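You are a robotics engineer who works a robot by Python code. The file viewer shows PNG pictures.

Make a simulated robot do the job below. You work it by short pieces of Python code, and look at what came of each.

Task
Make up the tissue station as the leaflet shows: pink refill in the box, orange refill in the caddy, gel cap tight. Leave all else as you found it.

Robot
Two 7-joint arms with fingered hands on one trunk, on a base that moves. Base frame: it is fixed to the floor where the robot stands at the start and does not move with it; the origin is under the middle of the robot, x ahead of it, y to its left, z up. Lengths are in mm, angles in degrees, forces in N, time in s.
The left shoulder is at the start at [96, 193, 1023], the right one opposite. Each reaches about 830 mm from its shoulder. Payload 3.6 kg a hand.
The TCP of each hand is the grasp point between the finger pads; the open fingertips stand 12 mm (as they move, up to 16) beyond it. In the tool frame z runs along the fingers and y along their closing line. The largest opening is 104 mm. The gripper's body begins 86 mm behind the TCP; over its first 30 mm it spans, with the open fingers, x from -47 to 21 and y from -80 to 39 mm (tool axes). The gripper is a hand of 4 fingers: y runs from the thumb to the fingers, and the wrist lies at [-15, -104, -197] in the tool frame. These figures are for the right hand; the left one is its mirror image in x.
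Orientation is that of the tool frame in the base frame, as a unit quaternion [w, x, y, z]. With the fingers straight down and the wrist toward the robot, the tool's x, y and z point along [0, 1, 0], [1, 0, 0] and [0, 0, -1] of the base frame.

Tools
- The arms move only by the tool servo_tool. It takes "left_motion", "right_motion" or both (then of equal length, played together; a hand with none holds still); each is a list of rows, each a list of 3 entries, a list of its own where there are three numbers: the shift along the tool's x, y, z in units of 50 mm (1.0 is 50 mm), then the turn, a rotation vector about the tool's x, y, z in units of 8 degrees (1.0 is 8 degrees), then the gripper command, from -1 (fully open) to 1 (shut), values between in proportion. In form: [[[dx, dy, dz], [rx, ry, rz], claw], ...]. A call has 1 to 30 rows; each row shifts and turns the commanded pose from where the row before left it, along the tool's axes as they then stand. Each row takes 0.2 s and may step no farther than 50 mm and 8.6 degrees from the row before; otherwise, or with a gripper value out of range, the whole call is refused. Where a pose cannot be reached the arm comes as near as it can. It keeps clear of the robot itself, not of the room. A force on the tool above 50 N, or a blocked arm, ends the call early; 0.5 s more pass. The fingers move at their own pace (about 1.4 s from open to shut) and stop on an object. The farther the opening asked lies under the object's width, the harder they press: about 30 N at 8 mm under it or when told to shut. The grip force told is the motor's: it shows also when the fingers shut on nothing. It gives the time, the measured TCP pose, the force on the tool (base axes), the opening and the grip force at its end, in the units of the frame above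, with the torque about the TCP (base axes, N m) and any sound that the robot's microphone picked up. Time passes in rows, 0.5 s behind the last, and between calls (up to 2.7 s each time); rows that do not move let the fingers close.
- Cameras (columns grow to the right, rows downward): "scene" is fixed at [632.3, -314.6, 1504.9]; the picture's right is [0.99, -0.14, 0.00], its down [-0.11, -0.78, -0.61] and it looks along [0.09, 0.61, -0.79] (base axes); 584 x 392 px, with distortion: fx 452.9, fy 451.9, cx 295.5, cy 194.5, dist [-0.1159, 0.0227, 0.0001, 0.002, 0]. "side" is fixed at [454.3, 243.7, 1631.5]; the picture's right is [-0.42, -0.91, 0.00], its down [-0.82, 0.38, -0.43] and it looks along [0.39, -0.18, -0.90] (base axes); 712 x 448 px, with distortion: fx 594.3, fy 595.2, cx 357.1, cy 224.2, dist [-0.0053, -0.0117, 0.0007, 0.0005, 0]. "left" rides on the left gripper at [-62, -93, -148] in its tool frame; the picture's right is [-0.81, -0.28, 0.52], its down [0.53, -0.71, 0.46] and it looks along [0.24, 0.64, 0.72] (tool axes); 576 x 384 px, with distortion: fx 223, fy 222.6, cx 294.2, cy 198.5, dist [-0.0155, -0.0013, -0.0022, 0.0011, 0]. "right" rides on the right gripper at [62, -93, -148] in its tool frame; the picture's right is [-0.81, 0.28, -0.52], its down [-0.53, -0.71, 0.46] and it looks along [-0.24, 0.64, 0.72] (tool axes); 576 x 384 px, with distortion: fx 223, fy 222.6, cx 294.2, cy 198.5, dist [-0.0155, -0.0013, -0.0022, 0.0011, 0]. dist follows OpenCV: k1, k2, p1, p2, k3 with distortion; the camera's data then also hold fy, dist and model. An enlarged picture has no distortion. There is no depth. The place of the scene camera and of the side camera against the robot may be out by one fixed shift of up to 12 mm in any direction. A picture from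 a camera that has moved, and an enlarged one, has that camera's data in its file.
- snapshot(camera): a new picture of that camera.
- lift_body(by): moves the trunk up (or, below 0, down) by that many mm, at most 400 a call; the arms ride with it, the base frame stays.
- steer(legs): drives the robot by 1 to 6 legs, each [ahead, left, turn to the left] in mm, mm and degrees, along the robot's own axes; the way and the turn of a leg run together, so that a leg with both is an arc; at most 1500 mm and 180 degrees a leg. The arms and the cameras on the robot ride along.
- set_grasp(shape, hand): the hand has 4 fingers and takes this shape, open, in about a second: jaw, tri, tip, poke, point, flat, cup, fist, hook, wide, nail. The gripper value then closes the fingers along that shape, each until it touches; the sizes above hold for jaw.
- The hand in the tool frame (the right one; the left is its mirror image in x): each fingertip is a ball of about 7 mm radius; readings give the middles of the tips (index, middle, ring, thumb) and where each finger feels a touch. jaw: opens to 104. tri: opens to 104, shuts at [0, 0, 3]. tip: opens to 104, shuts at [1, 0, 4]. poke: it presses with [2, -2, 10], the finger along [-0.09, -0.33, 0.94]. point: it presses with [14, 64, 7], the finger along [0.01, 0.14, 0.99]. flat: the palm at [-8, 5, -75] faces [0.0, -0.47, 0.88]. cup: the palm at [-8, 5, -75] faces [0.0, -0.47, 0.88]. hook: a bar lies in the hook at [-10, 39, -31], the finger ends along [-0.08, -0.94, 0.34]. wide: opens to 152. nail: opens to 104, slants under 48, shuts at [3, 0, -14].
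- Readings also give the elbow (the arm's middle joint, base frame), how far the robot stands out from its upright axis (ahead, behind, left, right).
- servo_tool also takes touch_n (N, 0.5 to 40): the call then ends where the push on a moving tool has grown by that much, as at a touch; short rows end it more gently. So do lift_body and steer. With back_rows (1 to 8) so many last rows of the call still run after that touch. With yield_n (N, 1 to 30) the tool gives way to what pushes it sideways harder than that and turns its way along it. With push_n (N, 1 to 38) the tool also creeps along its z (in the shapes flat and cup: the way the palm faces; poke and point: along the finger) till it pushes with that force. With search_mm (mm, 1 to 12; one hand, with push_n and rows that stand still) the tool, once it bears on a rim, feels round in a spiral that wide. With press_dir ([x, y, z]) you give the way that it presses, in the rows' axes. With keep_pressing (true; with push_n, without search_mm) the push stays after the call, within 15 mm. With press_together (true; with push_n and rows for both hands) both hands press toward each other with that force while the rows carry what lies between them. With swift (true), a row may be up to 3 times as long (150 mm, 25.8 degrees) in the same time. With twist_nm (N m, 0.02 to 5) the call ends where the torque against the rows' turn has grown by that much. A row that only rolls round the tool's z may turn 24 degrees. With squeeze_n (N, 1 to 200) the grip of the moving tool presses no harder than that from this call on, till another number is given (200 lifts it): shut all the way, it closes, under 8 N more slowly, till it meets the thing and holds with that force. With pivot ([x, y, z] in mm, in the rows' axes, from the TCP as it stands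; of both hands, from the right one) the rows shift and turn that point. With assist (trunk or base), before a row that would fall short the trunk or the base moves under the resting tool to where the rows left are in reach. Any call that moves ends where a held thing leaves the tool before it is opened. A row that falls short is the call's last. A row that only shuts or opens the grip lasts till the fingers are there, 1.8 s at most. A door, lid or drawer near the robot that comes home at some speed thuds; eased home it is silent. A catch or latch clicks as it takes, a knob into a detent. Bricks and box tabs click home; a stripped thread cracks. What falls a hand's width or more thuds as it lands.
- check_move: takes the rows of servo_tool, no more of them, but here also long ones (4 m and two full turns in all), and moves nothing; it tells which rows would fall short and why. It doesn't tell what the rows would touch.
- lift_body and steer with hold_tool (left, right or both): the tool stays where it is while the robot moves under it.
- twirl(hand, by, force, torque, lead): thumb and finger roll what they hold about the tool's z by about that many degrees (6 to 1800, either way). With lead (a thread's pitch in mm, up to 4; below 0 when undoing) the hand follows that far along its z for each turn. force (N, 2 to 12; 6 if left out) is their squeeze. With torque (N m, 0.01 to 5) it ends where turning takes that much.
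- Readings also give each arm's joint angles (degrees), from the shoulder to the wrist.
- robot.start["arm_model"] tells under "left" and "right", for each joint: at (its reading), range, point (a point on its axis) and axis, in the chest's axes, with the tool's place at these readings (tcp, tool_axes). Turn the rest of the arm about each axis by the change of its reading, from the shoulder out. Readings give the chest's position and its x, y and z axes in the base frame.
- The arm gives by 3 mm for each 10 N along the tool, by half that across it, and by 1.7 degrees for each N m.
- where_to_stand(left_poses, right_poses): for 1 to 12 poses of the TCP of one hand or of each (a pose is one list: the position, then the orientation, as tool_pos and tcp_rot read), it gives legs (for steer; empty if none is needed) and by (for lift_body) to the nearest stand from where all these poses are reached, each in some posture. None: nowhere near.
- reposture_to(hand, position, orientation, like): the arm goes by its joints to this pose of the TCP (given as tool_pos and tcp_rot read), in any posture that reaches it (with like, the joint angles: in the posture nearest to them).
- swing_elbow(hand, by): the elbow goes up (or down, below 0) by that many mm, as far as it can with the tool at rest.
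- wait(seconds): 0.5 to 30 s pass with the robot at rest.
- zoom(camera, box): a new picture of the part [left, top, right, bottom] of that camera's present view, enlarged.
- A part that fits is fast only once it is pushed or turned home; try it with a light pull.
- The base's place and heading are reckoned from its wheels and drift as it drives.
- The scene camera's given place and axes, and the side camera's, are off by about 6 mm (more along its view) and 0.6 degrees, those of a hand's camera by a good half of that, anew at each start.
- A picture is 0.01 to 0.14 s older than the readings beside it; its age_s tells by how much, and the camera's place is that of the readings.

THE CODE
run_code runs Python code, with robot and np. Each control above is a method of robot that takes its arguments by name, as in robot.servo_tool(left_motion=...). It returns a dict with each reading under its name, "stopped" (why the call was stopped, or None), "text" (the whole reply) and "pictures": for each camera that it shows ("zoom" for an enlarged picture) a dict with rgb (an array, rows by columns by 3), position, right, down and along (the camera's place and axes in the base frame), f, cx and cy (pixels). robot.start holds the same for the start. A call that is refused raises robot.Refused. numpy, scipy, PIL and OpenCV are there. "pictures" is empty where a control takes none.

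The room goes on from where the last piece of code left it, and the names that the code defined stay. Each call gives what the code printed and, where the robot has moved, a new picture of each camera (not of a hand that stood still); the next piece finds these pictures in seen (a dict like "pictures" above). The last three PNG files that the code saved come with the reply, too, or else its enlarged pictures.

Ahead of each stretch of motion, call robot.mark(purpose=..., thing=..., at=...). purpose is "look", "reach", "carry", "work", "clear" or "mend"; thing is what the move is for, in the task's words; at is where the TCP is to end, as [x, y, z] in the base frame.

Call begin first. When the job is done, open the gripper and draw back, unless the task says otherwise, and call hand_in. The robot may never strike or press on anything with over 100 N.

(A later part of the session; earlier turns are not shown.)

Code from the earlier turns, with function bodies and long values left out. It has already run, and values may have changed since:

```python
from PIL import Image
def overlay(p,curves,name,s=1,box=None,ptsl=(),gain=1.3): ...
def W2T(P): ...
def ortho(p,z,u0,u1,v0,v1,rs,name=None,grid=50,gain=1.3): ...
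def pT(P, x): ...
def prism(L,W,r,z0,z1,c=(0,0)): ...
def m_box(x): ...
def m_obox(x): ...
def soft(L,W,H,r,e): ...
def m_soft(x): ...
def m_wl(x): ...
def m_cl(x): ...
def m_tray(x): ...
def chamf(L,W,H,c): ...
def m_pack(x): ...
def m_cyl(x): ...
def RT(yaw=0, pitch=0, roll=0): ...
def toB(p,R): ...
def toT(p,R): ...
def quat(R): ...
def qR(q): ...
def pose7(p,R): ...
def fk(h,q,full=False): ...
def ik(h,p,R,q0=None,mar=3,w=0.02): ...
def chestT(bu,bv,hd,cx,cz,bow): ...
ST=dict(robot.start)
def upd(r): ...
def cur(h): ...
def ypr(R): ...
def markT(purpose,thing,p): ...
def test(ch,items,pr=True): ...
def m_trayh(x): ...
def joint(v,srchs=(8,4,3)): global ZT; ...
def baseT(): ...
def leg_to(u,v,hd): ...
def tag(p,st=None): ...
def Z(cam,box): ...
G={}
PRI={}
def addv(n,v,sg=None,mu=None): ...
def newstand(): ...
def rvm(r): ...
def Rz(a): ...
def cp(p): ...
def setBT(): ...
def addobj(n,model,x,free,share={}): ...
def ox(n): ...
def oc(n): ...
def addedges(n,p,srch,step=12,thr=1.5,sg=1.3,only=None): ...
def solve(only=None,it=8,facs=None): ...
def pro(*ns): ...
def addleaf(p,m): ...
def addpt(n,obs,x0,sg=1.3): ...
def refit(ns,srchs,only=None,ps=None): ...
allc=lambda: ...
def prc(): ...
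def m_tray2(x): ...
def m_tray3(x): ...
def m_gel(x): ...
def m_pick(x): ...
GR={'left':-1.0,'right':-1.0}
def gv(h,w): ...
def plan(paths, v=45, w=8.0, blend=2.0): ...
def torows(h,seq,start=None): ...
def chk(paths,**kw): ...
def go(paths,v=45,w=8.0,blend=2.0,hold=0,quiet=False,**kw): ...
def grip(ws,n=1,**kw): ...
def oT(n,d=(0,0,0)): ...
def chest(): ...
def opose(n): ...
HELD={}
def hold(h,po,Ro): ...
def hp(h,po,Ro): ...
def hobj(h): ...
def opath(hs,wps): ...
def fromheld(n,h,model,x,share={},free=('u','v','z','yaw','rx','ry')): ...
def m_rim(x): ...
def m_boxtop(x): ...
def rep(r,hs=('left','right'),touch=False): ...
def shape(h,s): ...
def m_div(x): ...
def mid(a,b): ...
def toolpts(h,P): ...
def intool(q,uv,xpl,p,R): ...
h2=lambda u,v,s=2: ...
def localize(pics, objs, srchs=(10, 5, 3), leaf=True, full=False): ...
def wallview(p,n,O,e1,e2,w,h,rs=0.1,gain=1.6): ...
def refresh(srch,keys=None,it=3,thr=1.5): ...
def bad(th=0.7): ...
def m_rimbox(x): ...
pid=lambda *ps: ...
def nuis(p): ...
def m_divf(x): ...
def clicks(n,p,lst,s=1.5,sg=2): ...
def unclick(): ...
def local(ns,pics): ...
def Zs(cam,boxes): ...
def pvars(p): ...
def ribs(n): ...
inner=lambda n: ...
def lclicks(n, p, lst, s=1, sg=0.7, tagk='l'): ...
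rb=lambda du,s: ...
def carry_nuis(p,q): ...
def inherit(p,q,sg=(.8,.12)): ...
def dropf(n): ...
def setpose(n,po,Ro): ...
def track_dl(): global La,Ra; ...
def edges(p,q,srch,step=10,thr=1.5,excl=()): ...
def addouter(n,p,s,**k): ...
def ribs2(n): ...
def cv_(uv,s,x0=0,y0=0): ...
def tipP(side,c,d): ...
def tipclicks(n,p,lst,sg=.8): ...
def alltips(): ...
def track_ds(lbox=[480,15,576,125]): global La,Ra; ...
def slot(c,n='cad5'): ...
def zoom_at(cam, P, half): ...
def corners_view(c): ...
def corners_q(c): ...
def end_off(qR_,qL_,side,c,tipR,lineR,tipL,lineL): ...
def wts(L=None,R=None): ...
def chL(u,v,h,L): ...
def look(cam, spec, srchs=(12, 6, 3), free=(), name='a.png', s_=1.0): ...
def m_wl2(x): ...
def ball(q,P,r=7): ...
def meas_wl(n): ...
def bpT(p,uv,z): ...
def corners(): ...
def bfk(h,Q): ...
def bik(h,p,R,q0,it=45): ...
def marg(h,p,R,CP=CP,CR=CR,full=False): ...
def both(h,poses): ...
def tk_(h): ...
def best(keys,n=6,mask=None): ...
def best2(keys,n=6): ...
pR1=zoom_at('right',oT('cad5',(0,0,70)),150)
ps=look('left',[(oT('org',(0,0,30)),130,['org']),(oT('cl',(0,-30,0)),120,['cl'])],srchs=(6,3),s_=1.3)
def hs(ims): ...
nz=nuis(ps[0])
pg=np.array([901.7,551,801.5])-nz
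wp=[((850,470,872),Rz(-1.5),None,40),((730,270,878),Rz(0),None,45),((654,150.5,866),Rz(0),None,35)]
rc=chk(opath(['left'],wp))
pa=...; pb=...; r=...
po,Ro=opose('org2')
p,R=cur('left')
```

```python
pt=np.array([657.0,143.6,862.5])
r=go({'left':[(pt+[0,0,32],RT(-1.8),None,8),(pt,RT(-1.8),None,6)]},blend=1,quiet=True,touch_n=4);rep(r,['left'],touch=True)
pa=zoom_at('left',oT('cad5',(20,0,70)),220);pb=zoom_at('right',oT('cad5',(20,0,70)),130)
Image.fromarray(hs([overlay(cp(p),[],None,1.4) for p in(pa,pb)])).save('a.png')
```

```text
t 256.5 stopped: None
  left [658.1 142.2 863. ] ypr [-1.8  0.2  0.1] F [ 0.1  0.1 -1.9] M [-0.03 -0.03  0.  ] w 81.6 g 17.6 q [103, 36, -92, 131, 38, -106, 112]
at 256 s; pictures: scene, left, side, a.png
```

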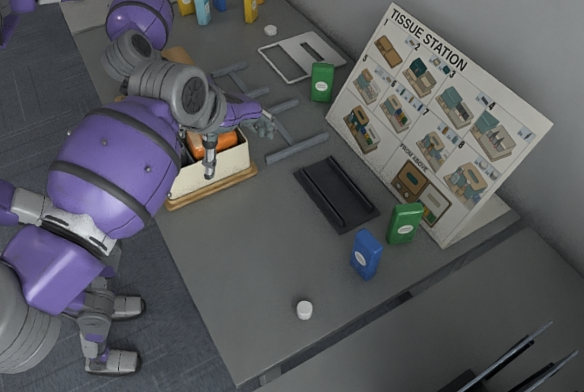

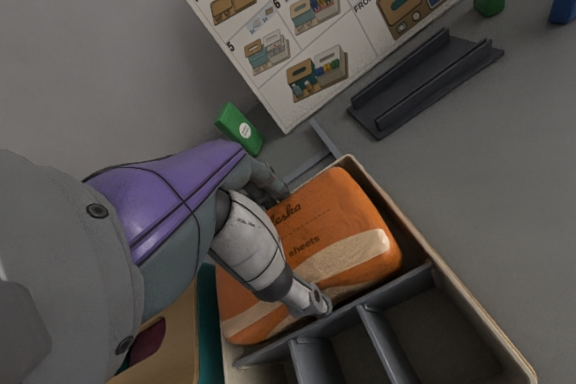

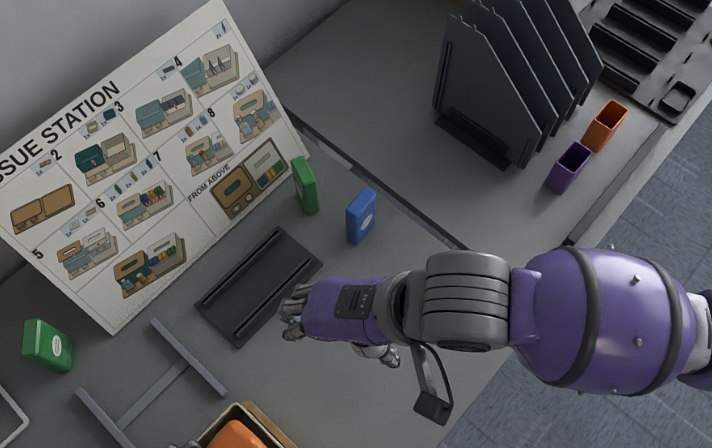

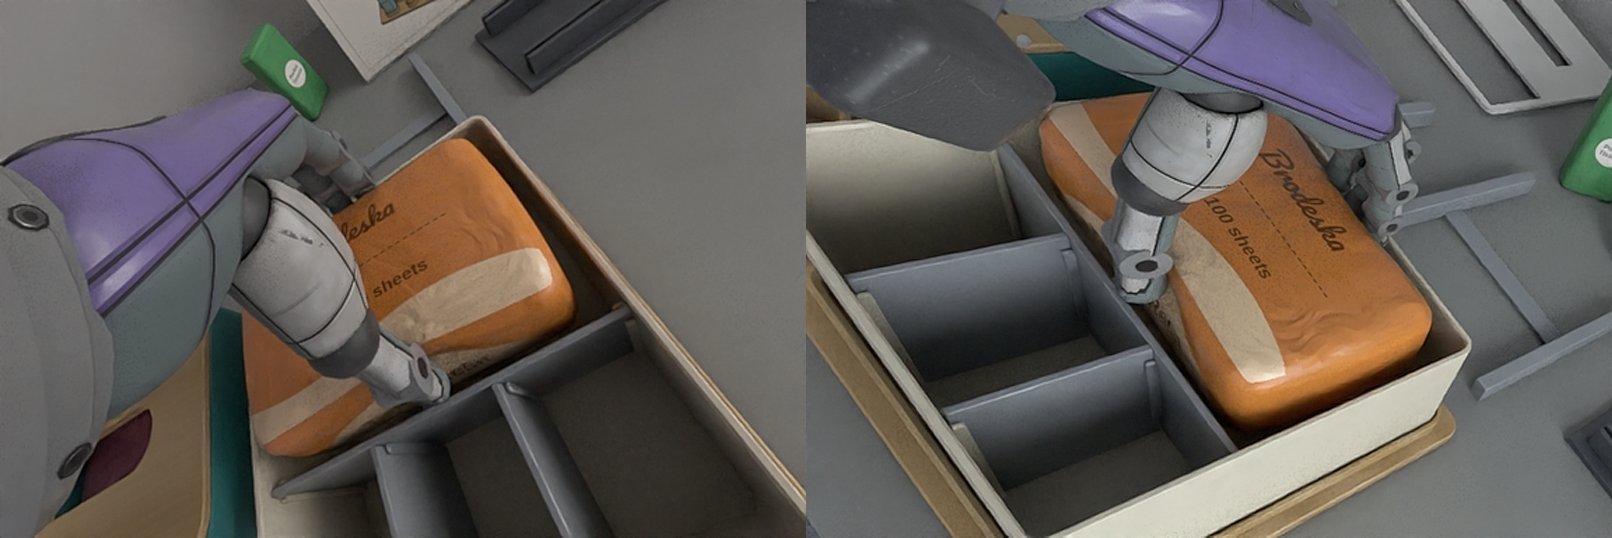

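```python
markT('clear','orange refill',pt+[10,5,40])
rows=[[[0,0,0],[0,0,0],gv('left',w)] for w in (86,92,98)]
r=robot.servo_tool(left_motion=rows);GR['left']=rows[-1][2];rep(r,['left'],touch=True)
pa=zoom_at('left',oT('cad5',(20,0,70)),220);pb=zoom_at('right',oT('cad5',(20,0,70)),130)
Image.fromarray(hs([overlay(cp(p),[],None,1.4) for p in(pa,pb)])).save('a.png')
```

```text
t 257.8 stopped: None
  left [657.7 142.2 863.5] ypr [-1.8  0.2  0.1] F [-0.7 -0.4  1.1] M [ 0.04 -0.04  0.01] w 93.1 g 0.0 q [103, 36, -92, 131, 38, -106, 112]
  > left_touch: [-, [16.4, 57.7, 11.4], -, -]
at 258 s; pictures: scene, left, side, a.png
```

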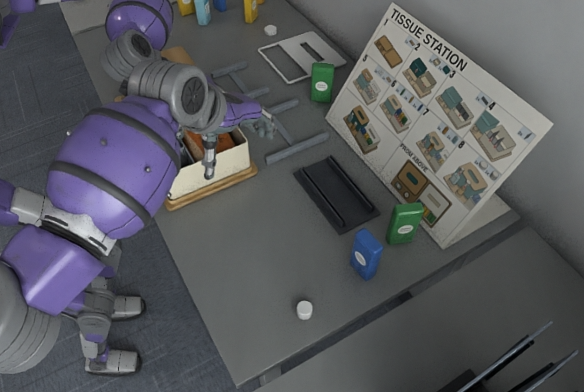

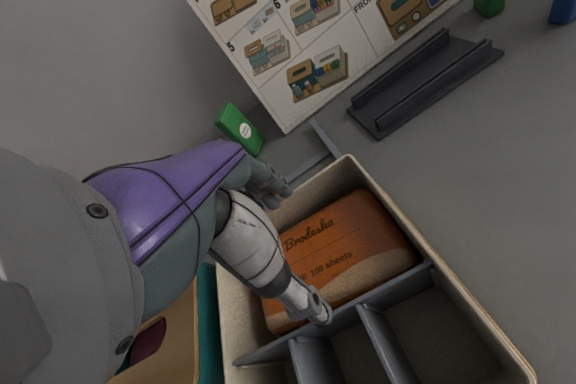

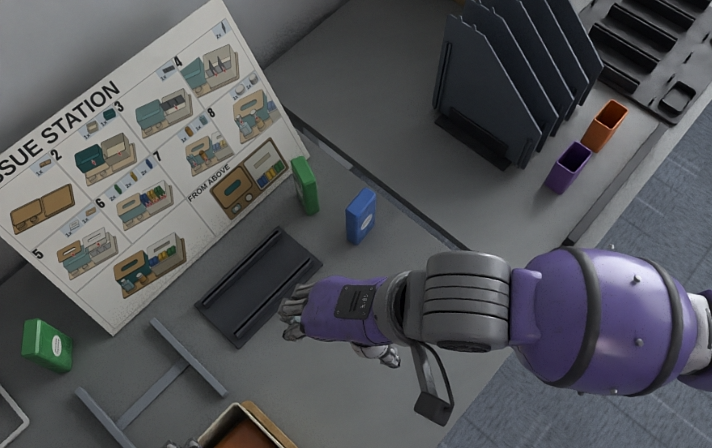

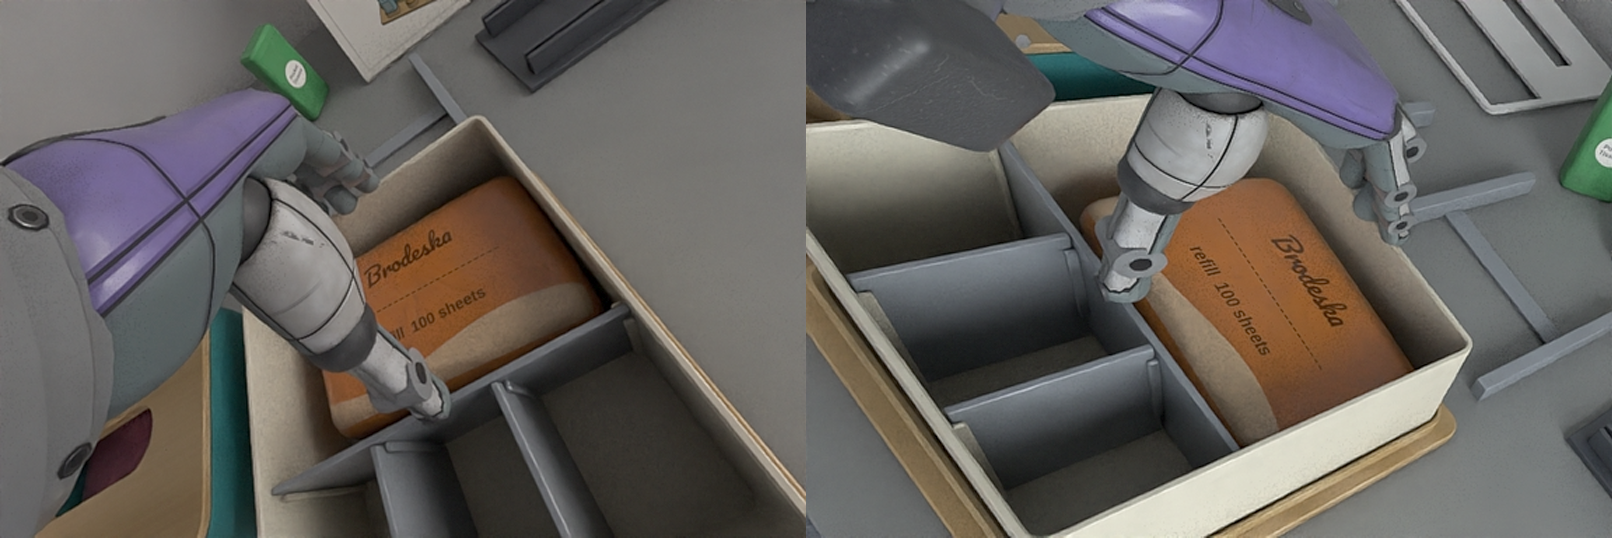

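```python
p0,R0_=cur('left')
r=go({'left':[(p0+[0,0,22],R0_,None,15)]},blend=0.5,quiet=True)
Rg=RT(0,0.5,-3.5);pg=np.array([1021.6,362,772.5])
markT('reach','white lid',pg)
wp={'left':[((780,225,892),RT(-1,0,-1),75,45),((985,345,830),Rg,58,45),(pg+[-2.5,0,19],Rg,58,20)]}
rc=chk(wp)
if 'every row is in reach' in rc['text']:
    r=go(wp,blend=2)
    ps=look('left',[(oT('cl',(0,-20,0)),190,['cl']),(oT('g1',(0,0,50)),70,['g1'])],srchs=(10,5,3),s_=1.4)
    p,R=cur('left');print([(p+nuis(ps[0])+R@np.array(t)-oT('cl')).round(1) for t in ST['left_fingertips']])
```

```text
14 rows; every row is in reach
left fingertips at the last pose, as now bent (base frame): [[854.0, 742.0, 788.0], [849.0, 758.0, 787.0], [841.0, 773.0, 790.0], [748.0, 704.0, 789.0]]
t 261.9 stopped: None
  left [1019.7  362.6  791.8] ypr [-0.2  0.4 -3.6] F [ 0.9 -0.3  0.6] M [0.   0.03 0.01] w 58.9 g 0.1 q [100, 47, -87, 49, 67, -39, 39]
nuis [2.2 1.1 0.6] [-0.12  0.29 -0.1 ] [('cl', 157, 0.77), ('g1', 35, 1.0)]
[array([34.7, -8.8, 22.4]), array([34.5,  8.2, 20.5]), array([35.4, 25.3, 23.7]), array([-38.6,  -2.3,  22.1])]
at 262 s; pictures: scene, left, side, a.png
```

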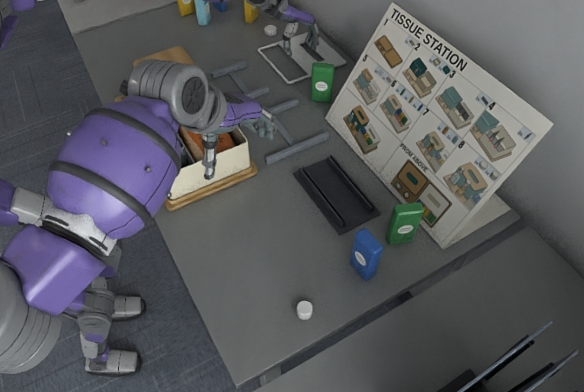

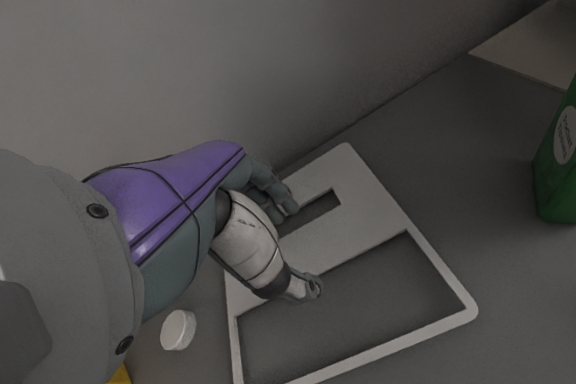

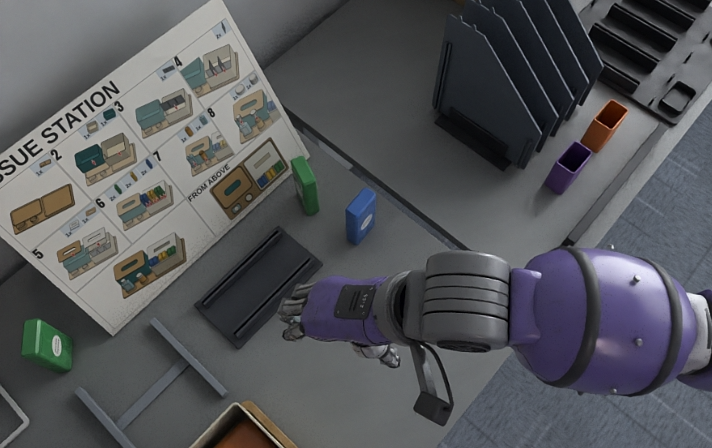

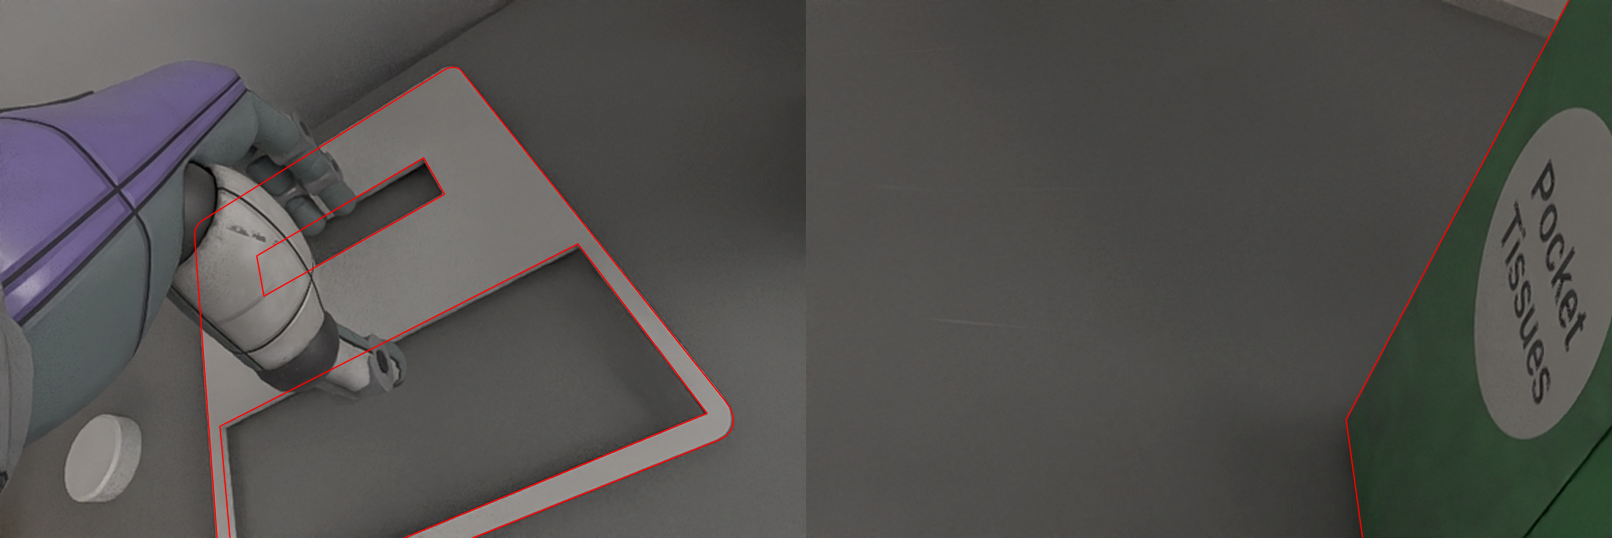

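```python
nz=nuis(ps[0]);p0,R0_=cur('left');pt=np.array([1019.4,362.4,771])
r=go({'left':[(pt+[0,0,7],Rg,None,7),(pt,Rg,None,1.5)]},blend=0.5,quiet=True,touch_n=2.5);rep(r,['left'],touch=True);print(ST['left_fingertips'])
pa=zoom_at('left',oT('cl',(0,0,0)),80);pb=zoom_at('right',oT('cl'),40);pS=zoom_at('scene',oT('cl'),45)
Image.fromarray(hs([overlay(cp(p),[],None,1.1) for p in(pa,pb,pS)])).save('a.png')
```

```text
t 264.3 stopped: stopped in row 8 (left hand): the force on the tool changed by as much as was asked; the commanded pose now li
  left [1019.4  362.1  771.7] ypr [ 0.   0.7 -3.3] F [ 0.5 -0.7  0.1] M [ 0.02 -0.01  0.  ] w 59.6 g 0.1 q [99, 45, -86, 46, 67, -37, 38]
t 264.3 stopped: stopped in row 8 (left hand): the force on the tool changed by as much as was asked; the commanded pose now li
  left [1019.4  362.1  771.7] ypr [ 0.   0.7 -3.3] F [ 0.5 -0.7  0.1] M [ 0.02 -0.01  0.  ] w 59.6 g 0.1 q [99, 45, -86, 46, 67, -37, 38]
  > left_touch: [-, [15.0, 35.3, 12.2], -, -]
[[-5.9, 36.1, 4.0], [11.2, 35.8, 4.8], [28.1, 36.7, 0.6], [0.4, -37.2, 3.5]]
at 264 s; pictures: scene, left, side, a.png
```

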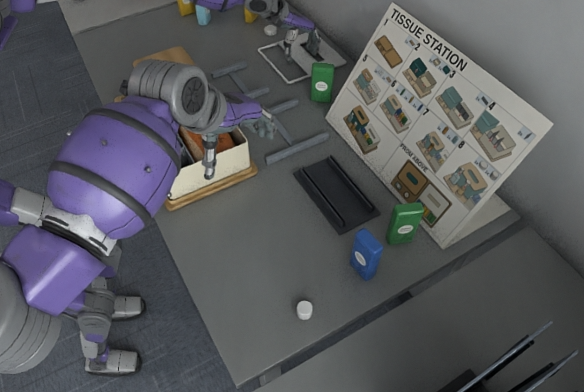

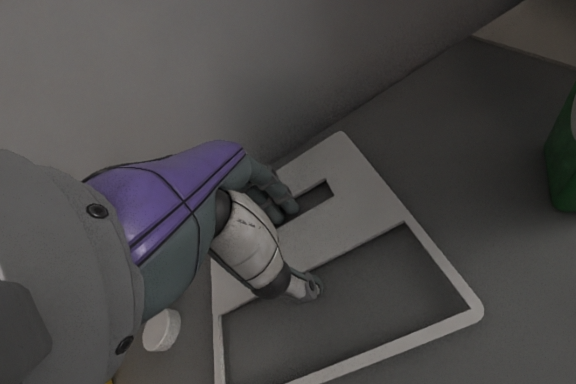

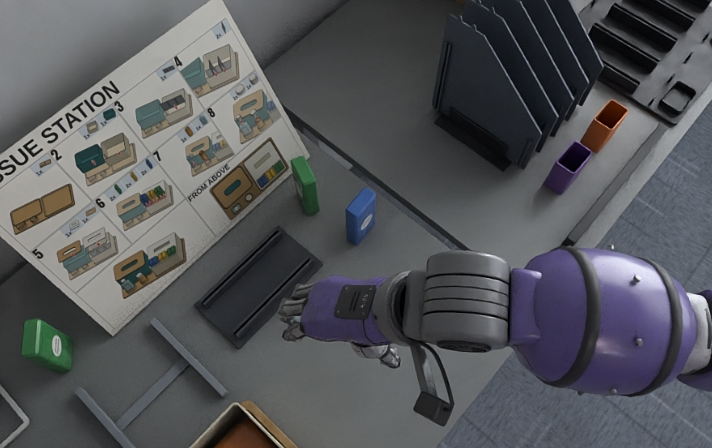

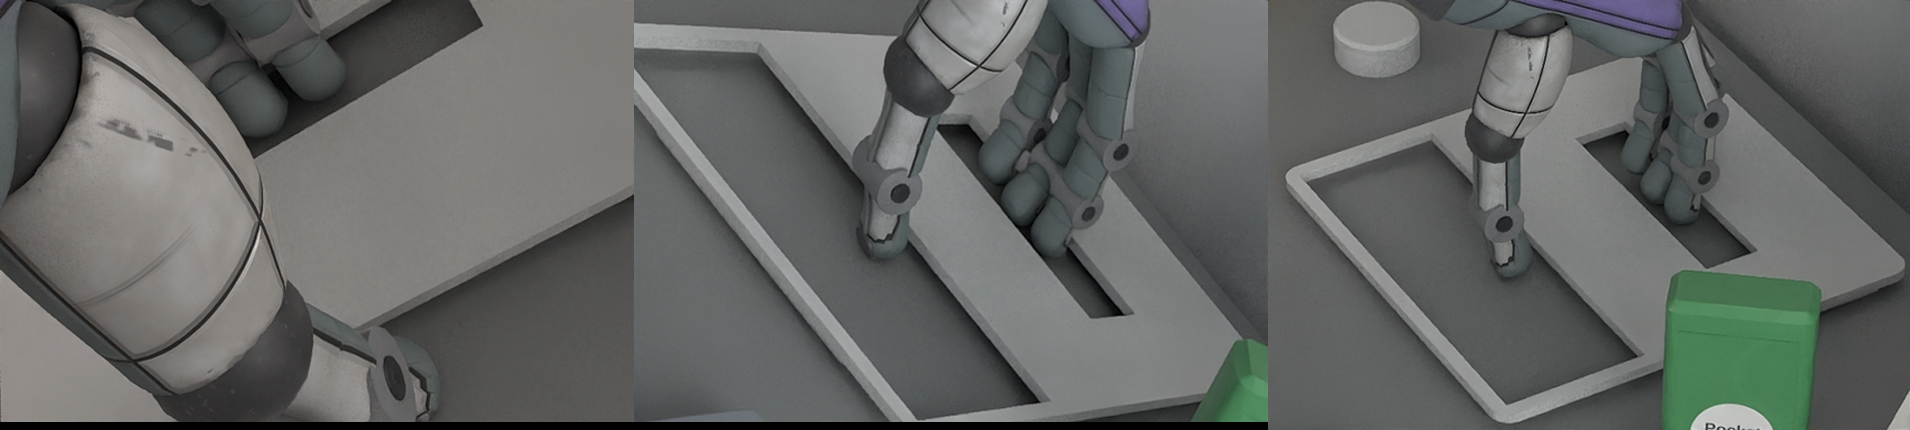

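```python
r=grip({'left':30},1,squeeze_n=7);rep(r,['left'],touch=True);print(ST['left_fingertips'])
pa=zoom_at('left',oT('cl',(0,0,0)),80);pb=zoom_at('right',oT('cl'),40);pS=zoom_at('scene',oT('cl'),45)
Image.fromarray(hs([overlay(cp(p),[],None,1.1) for p in(pa,pb,pS)])).save('a.png')
```

```text
t 265.3 stopped: None
  left [1019.4  362.1  771.7] ypr [ 0.   0.7 -3.3] F [ 0.6 -0.6  0.8] M [ 0.05 -0.06 -0.04] w 44.9 g 6.7 q [99, 45, -86, 46, 67, -37, 38]
t 265.3 stopped: None
  left [1019.4  362.1  771.7] ypr [ 0.   0.7 -3.3] F [ 0.6 -0.6  0.8] M [ 0.05 -0.06 -0.04] w 44.9 g 6.7 q [99, 45, -86, 46, 67, -37, 38]
  > left_touch: [[-5.9, 24.2, 4.1], [11.7, 24.8, 5.7], [27.7, 22.4, 1.4], [0.0, -23.7, 2.7]]
[[-5.9, 28.4, 3.8], [11.2, 28.6, 4.2], [27.8, 29.2, 0.3], [-1.4, -29.9, 3.0]]
at 265 s; pictures: scene, left, side, a.png
```

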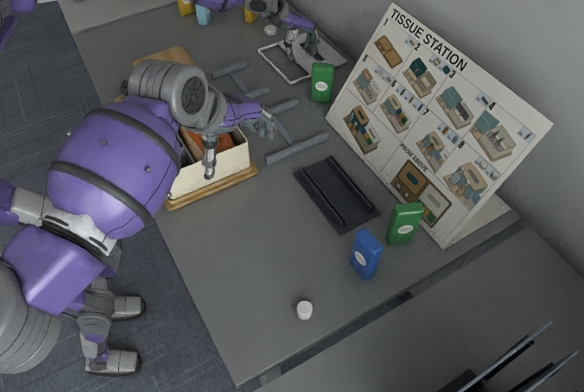

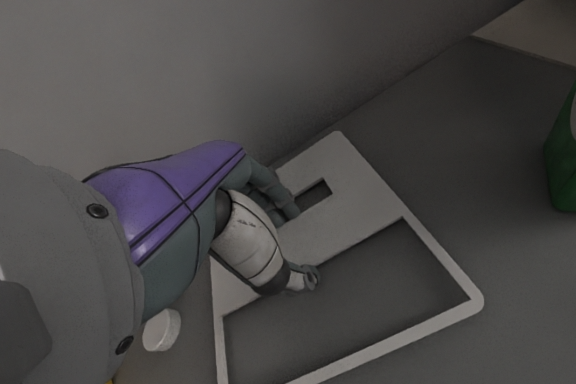

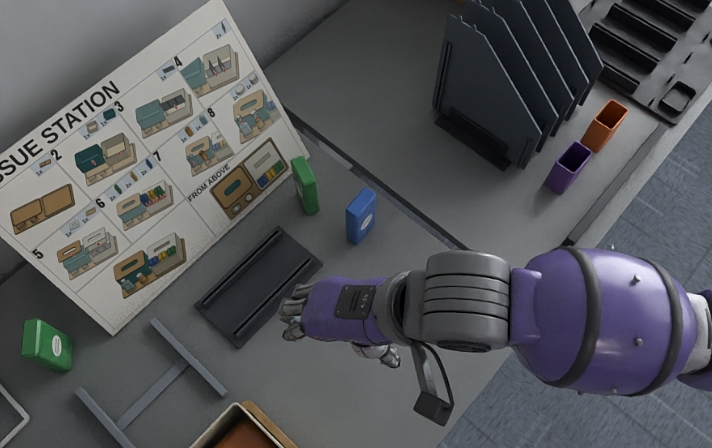

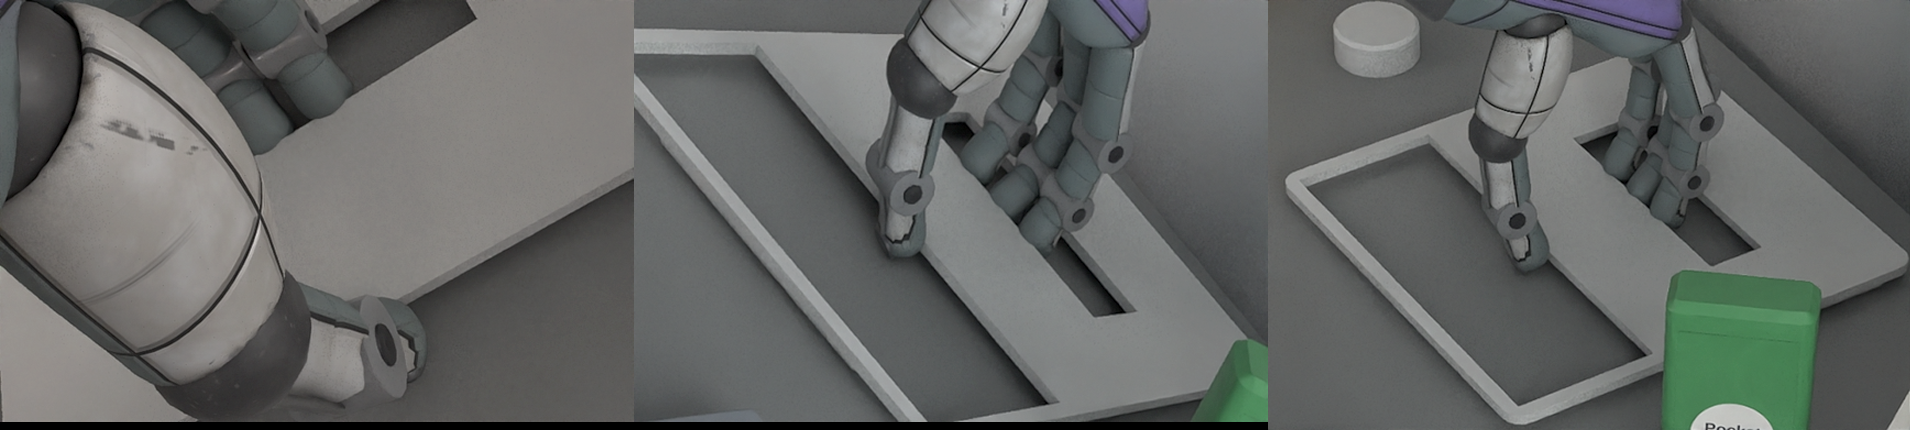

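```python
hold('left',oT('cl')-nz,Rz(1.5));o0=oT('cl')-nz
markT('carry','white lid',(623,147,860))
r=go(opath(['left'],[(o0+[0,0,8],Rz(1.5),None,4),(o0+[-3,0,35],Rz(1.5),None,11)]),blend=1.0,quiet=True);rep(r,['left'],touch=True)
if not r.get('stopped') and abs(ST['left_width']-44.9)<1.5:
    r=go(opath(['left'],[(o0+[-40,0,90],Rz(1),None,22),((900,335,885),Rz(0),None,30)]),blend=2,quiet=True);rep(r,['left'],touch=True)
fromheld('cl2','left',m_cl,{'t':3.8});c=oT('cl2')
pa=zoom_at('left',c+[0,-20,0],200);pb=zoom_at('right',c,70);pS=zoom_at('scene',c,70)
Image.fromarray(hs([overlay(cp(p),oc('cl2'),None,1.1) for p in(pa,pb,pS)])).save('a.png')
```

```text
t 267.0 stopped: None
  left [1016.2  362.3  807.1] ypr [ 0.   0.5 -3.2] F [-0.4  0.5 -0.9] M [-0.   -0.01 -0.05] w 44.2 g 7.1 q [102, 49, -86, 53, 64, -42, 41]
  > left_touch: [[-5.8, 23.9, 4.5], [11.0, 22.9, 2.9], [27.9, 23.1, 2.4], [-0.1, -24.4, 2.7]]
t 269.3 stopped: None
  left [899.  330.8 891.4] ypr [-1.2  0.5 -3.6] F [-0.1  0.1 -0.6] M [-0.    0.02 -0.01] w 43.7 g 7.0 q [108, 68, -85, 100, 52, -62, 66]
  > left_touch: [[-5.4, 24.5, 5.5], [11.0, 23.4, 4.4], [27.0, 22.7, 2.8], [0.3, -24.8, 3.6]]
at 269 s; pictures: scene, left, side, a.png
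```

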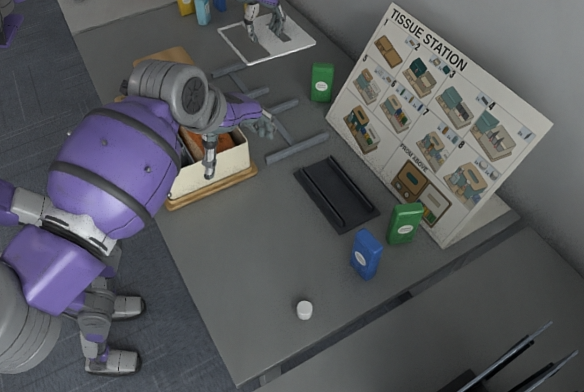

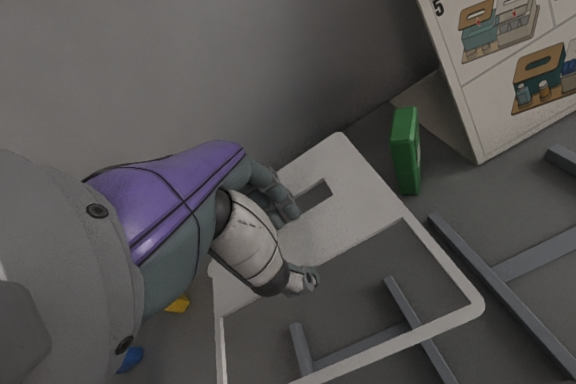

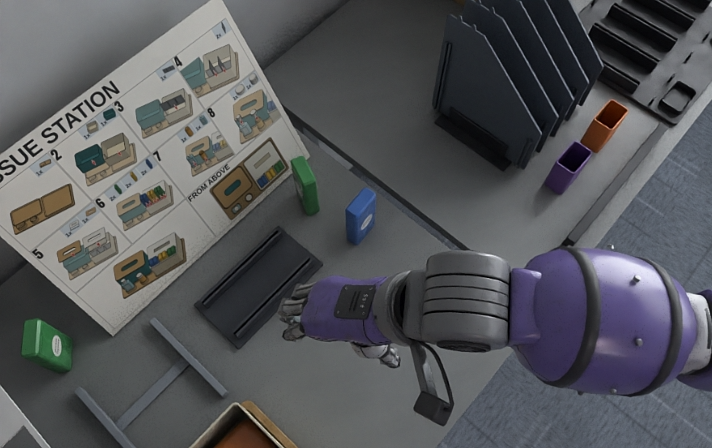

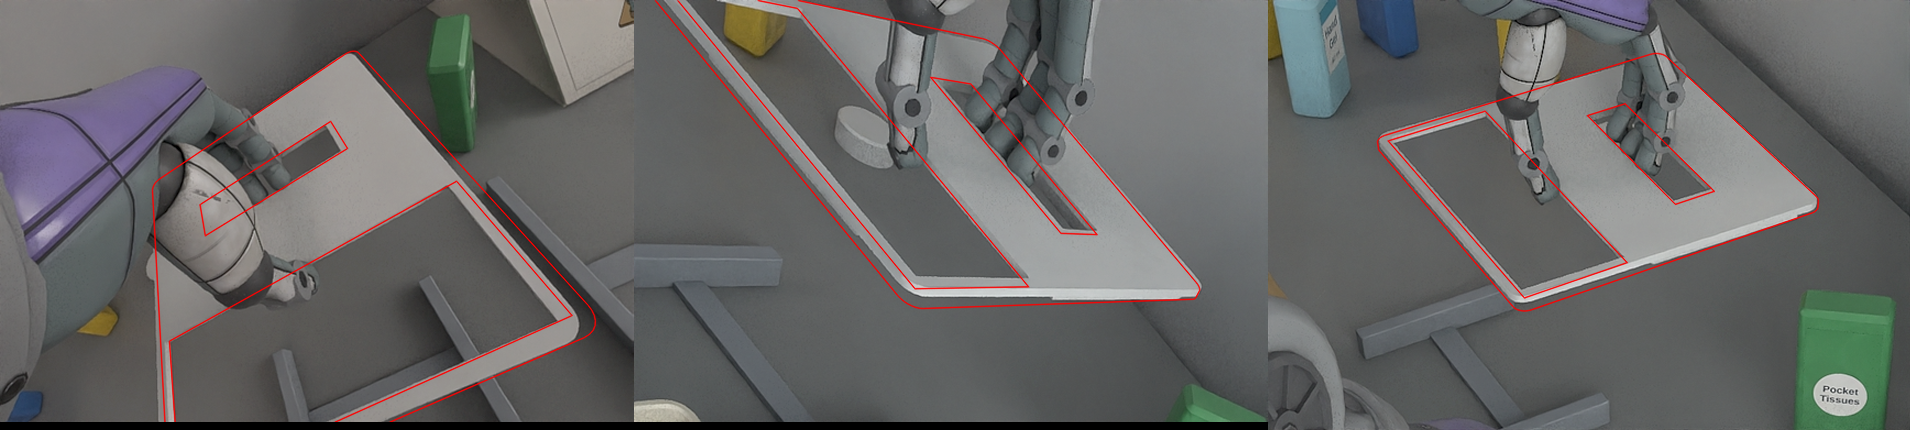

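```python
inherit(pb,pR1)
pa2=zoom_at('left',oT('g1',(0,-60,50)),110);pa2['pid']=pa['pid']
for s in (14,8,4,3):
    for p in(pa,pb,pS): addedges('cl2',p,s)
    addedges('g1',pa2,min(s,6))
    solve(local(['cl2'],[pa,pb]),it=4)
pro('cl2');print(nuis(pa).round(1))
Image.fromarray(hs([overlay(cp(p),oc('cl2'),None,1.1) for p in(pa,pb,pS)])).save('b.png')
po,Ro=opose('cl2');hold('left',po-nuis(pa),Ro);print(HELD['left'][0])
ctop=oT('cad5',(0,0,83.1+3.8));print(ctop,ypr(hp('left',ctop,Rz(0))[1]),hp('left',ctop,Rz(0))[0])
wp=[((760,215,888),Rz(0),None,35),(ctop+[15,5,26],Rz(0),None,35),(ctop+[0,0,17],Rz(0),None,15)]
rc=chk(opath(['left'],wp))
if 'every row is in reach' in rc['text'] and abs(G['cl2.rx'])<5 and abs(G['cl2.ry'])<5:
    r=go(opath(['left'],wp),blend=2,hold=1,quiet=True);rep(r,['left'],touch=True)
    fromheld('cl3','left',m_cl,{'t':3.8});c=oT('cl3')
    pa=zoom_at('left',c+[-10,-10,-10],250);pb=zoom_at('right',c+[-10,0,-20],160)
    Image.fromarray(hs([overlay(cp(p),oc('cl3')+oc('cad5'),None,1.5) for p in(pa,pb)])).save('a.png')
```

```text
cl2 {'u': '901.9±0.2', 'v': '336.2±0.3', 'z': '885.6±0.2', 'yaw': '-0.5±0.1', 'rx': '-1.3±0.1', 'ry': '0.8±0.1'} [('le', 153, 0.7), ('ri', 180, 0.76), ('sc', 145, 0.81)]
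[ 0.4 -1.2  1.5]
[7.07319082 2.27642171 6.89649129]
[624.8076809  151.40218141 854.60672302] [-0.78359861  1.24843632 -2.2859172 ] [622.28882717 144.6414769  861.72865863]
13 rows; every row is in reach
left fingertips at the last pose, as now bent (base frame): [[545.0, 378.0, 873.0], [539.0, 394.0, 872.0], [531.0, 410.0, 876.0], [488.0, 362.0, 872.0]]
t 270.8 stopped: stopped in row 6 (left hand): the held thing left the tool; the commanded pose is now the measured one
  left [821.2 263.6 893.7] ypr [-1.4  1.4 -2.8] F [ 0.5 -0.1 -0.1] M [-0.    0.02 -0.02] w 29.2 g 7.2 q [108, 64, -86, 117, 45, -76, 83]
t 270.8 stopped: stopped in row 6 (left hand): the held thing left the tool; the commanded pose is now the measured one
  left [821.2 263.6 893.7] ypr [-1.4  1.4 -2.8] F [ 0.5 -0.1 -0.1] M [-0.    0.02 -0.02] w 29.2 g 7.2 q [108, 64, -86, 117, 45, -76, 83]
at 271 s; pictures: scene, left, side, b.png, a.png
```

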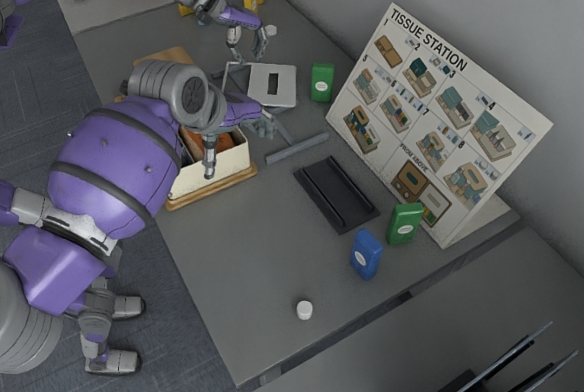

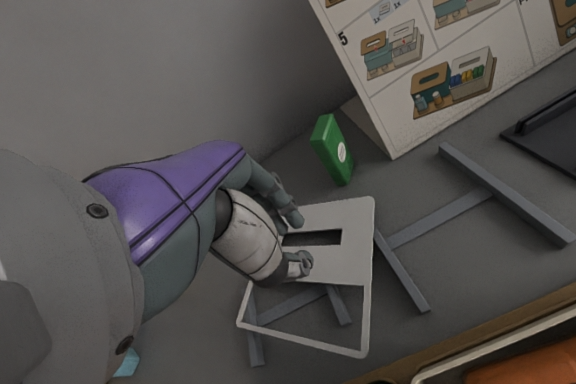

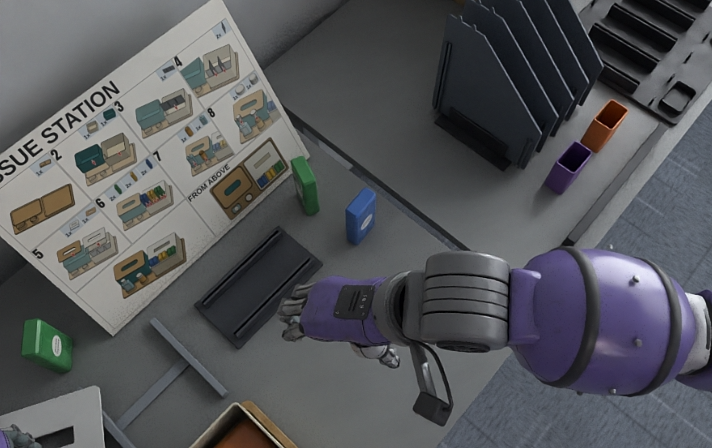

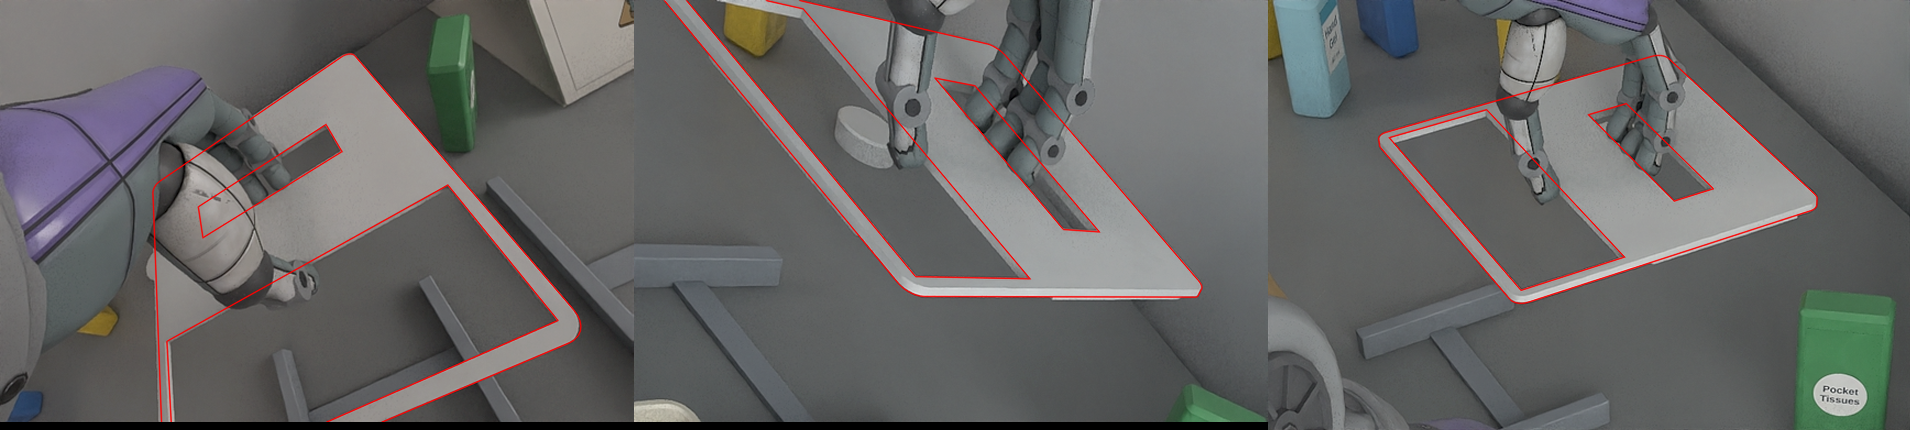

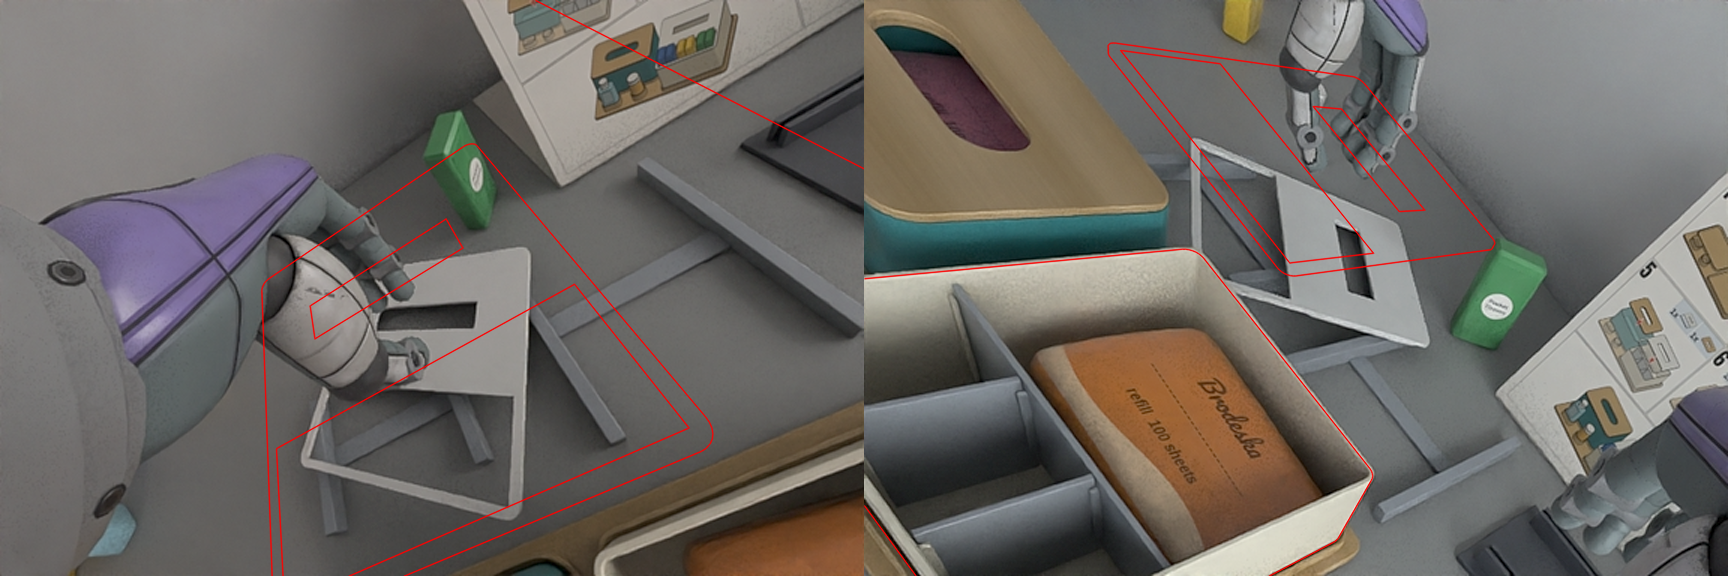

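```python
c=np.array([840,290,775.])
pa=zoom_at('left',c,130);pb=zoom_at('right',c,70);pS=zoom_at('scene',c,55);pD=zoom_at('side',c,110);inherit(pb,pR1)
Image.fromarray(np.vstack([hs([overlay(cp(p),[],None,1.5)[:576,:864] for p in ps_]) for ps_ in [(pa,pb),(pS,pD)]])).save('a.png')
```

```text
at 271 s; pictures: a.png
```

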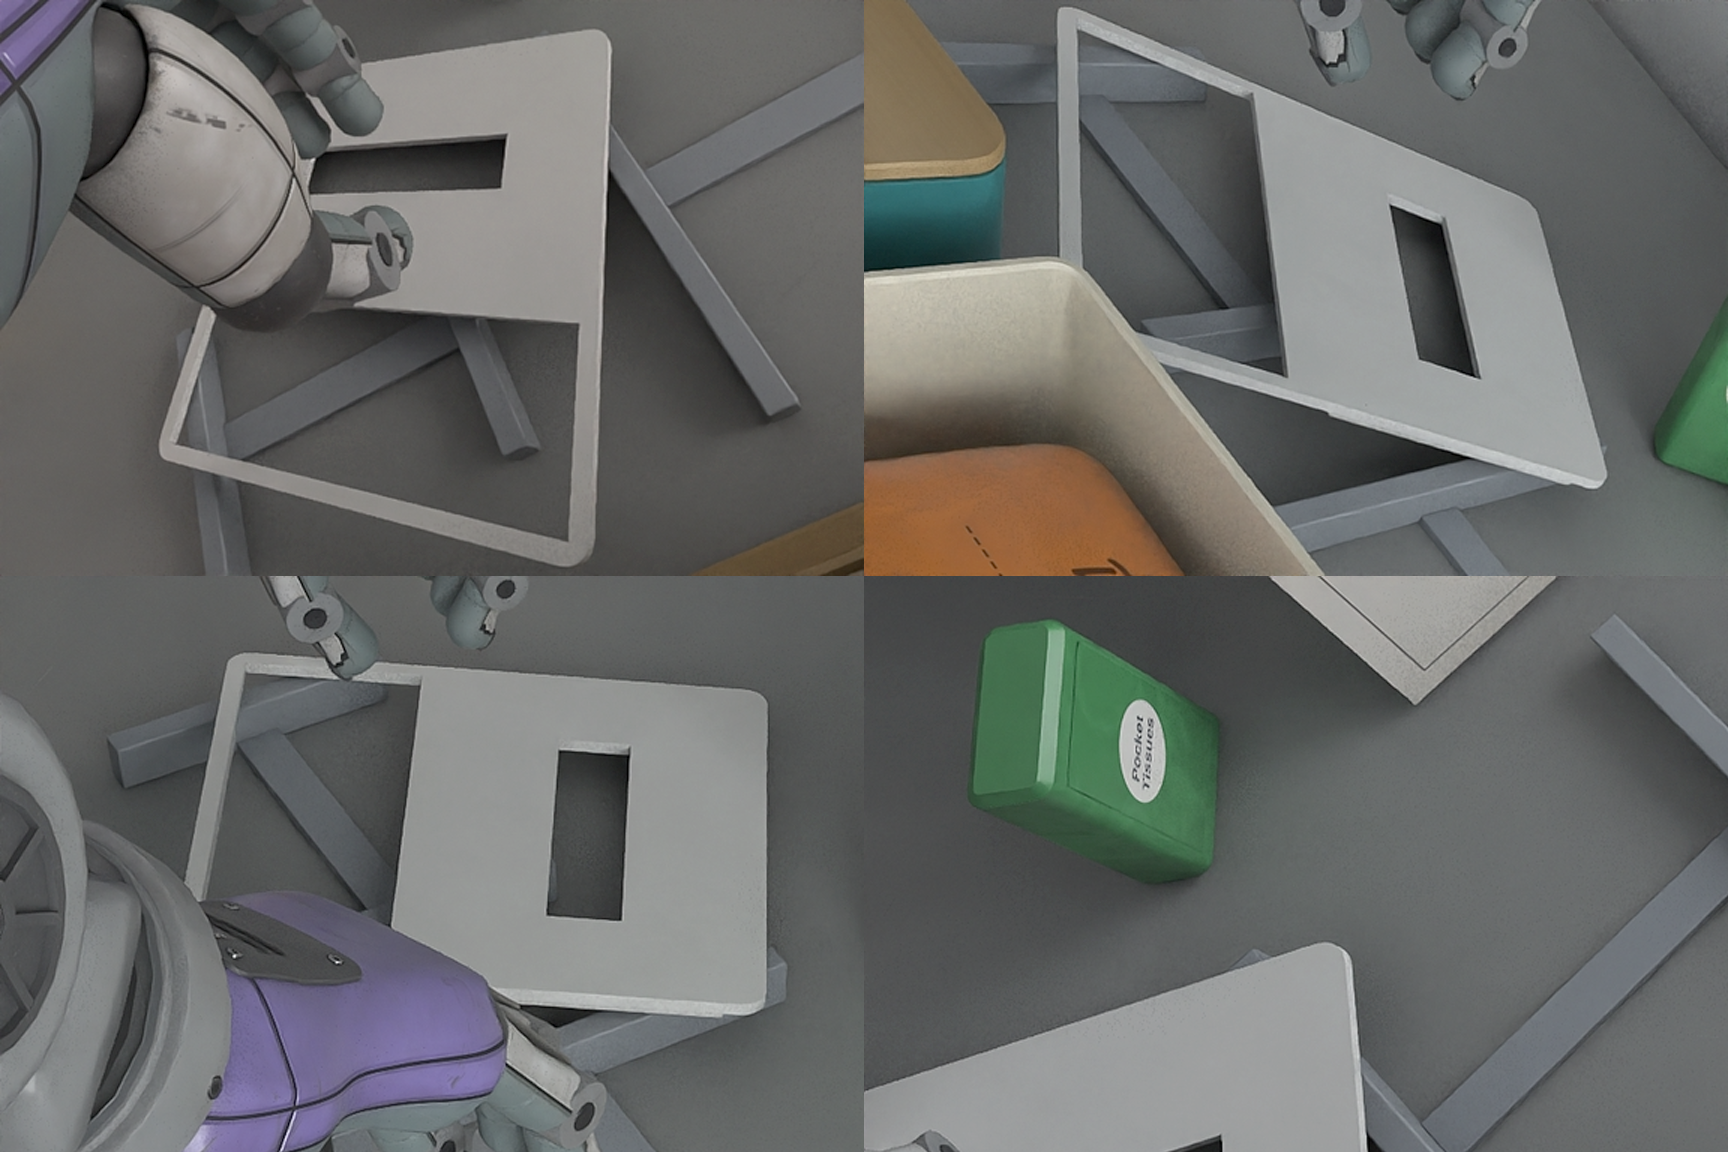

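```python
addobj('cl4',m_cl,dict(u=835,v=290,z=782,yaw=-35,rx=0,ry=0,t=3.8),['u','v','z','yaw','rx','ry'])
for k in('yaw','rx','ry'): PRI['cl4.'+k]=(G['cl4.'+k],25)
sa,sb,sw=22.45,46.95,50.35
clicks('cl4',pa,[((sb,-sw,0),(507,134)),((sa,-sw,0),(503,188)),((-25.8,-83.5,0),(579,323)),((-86.3,-83.5,0),(569,542)),((-86.3,83.5,0),(174,444))])
clicks('cl4',pb,[((sb,-sw,0),(1480-864,379)),((sa,-sw,0),(1419-864,359)),((sa,sw,0),(1389-864,194)),((sb,sw,0),(1446-864,216)),((-25.8,83.5,0),(1254-864,93)),((-25.8,-83.5,0),(1287-864,376))])
clicks('cl4',pS,[((sb,-sw,0),(622,920-576)),((sa,-sw,0),(547,915-576)),((sa,sw,0),(559,741-576)),((sb,sw,0),(631,745-576)),((-25.8,83.5,0),(422,676-576))])
pa2=zoom_at('left',oT('g1',(0,-60,50)),110);pa2['pid']=pa['pid'];addedges('g1',pa2,6)
solve(local(['cl4'],[pa,pb]),it=10);pro('cl4')
for s in (4,3):
    for p in(pa,pb,pS,pD): addedges('cl4',p,s)
    addedges('g1',pa2,3);solve(local(['cl4'],[pa,pb]),it=4)
pro('cl4');print(nuis(pa).round(1))
Image.fromarray(np.vstack([hs([overlay(cp(p),oc('cl4'),None,1.5)[:576,:864] for p in ps_]) for ps_ in [(pa,pb),(pS,pD)]])).save('a.png')
```

```text
cl4 {'u': '861.8±0.6', 'v': '302.7±0.9', 'z': '780.4±1.0', 'yaw': '-30.9±0.2', 'rx': '-4.7±0.4', 'ry': '3.8±0.6'} [('le', 10, 1.0), ('ri', 12, 1.0), ('sc', 10, 1.0)]
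cl4 {'u': '861.8±0.1', 'v': '302.6±0.1', 'z': '780.7±0.2', 'yaw': '-30.9±0.1', 'rx': '-4.4±0.1', 'ry': '4.1±0.1'} [('le', 10, 0.9), ('ri', 12, 1.0), ('sc', 10, 1.0), ('le', 173, 0.94), ('ri', 166, 0.82), ('sc', 159, 0.8), ('si', 69, 0.93)]
[0.3 0.2 0.2]
at 271 s; pictures: a.png
```

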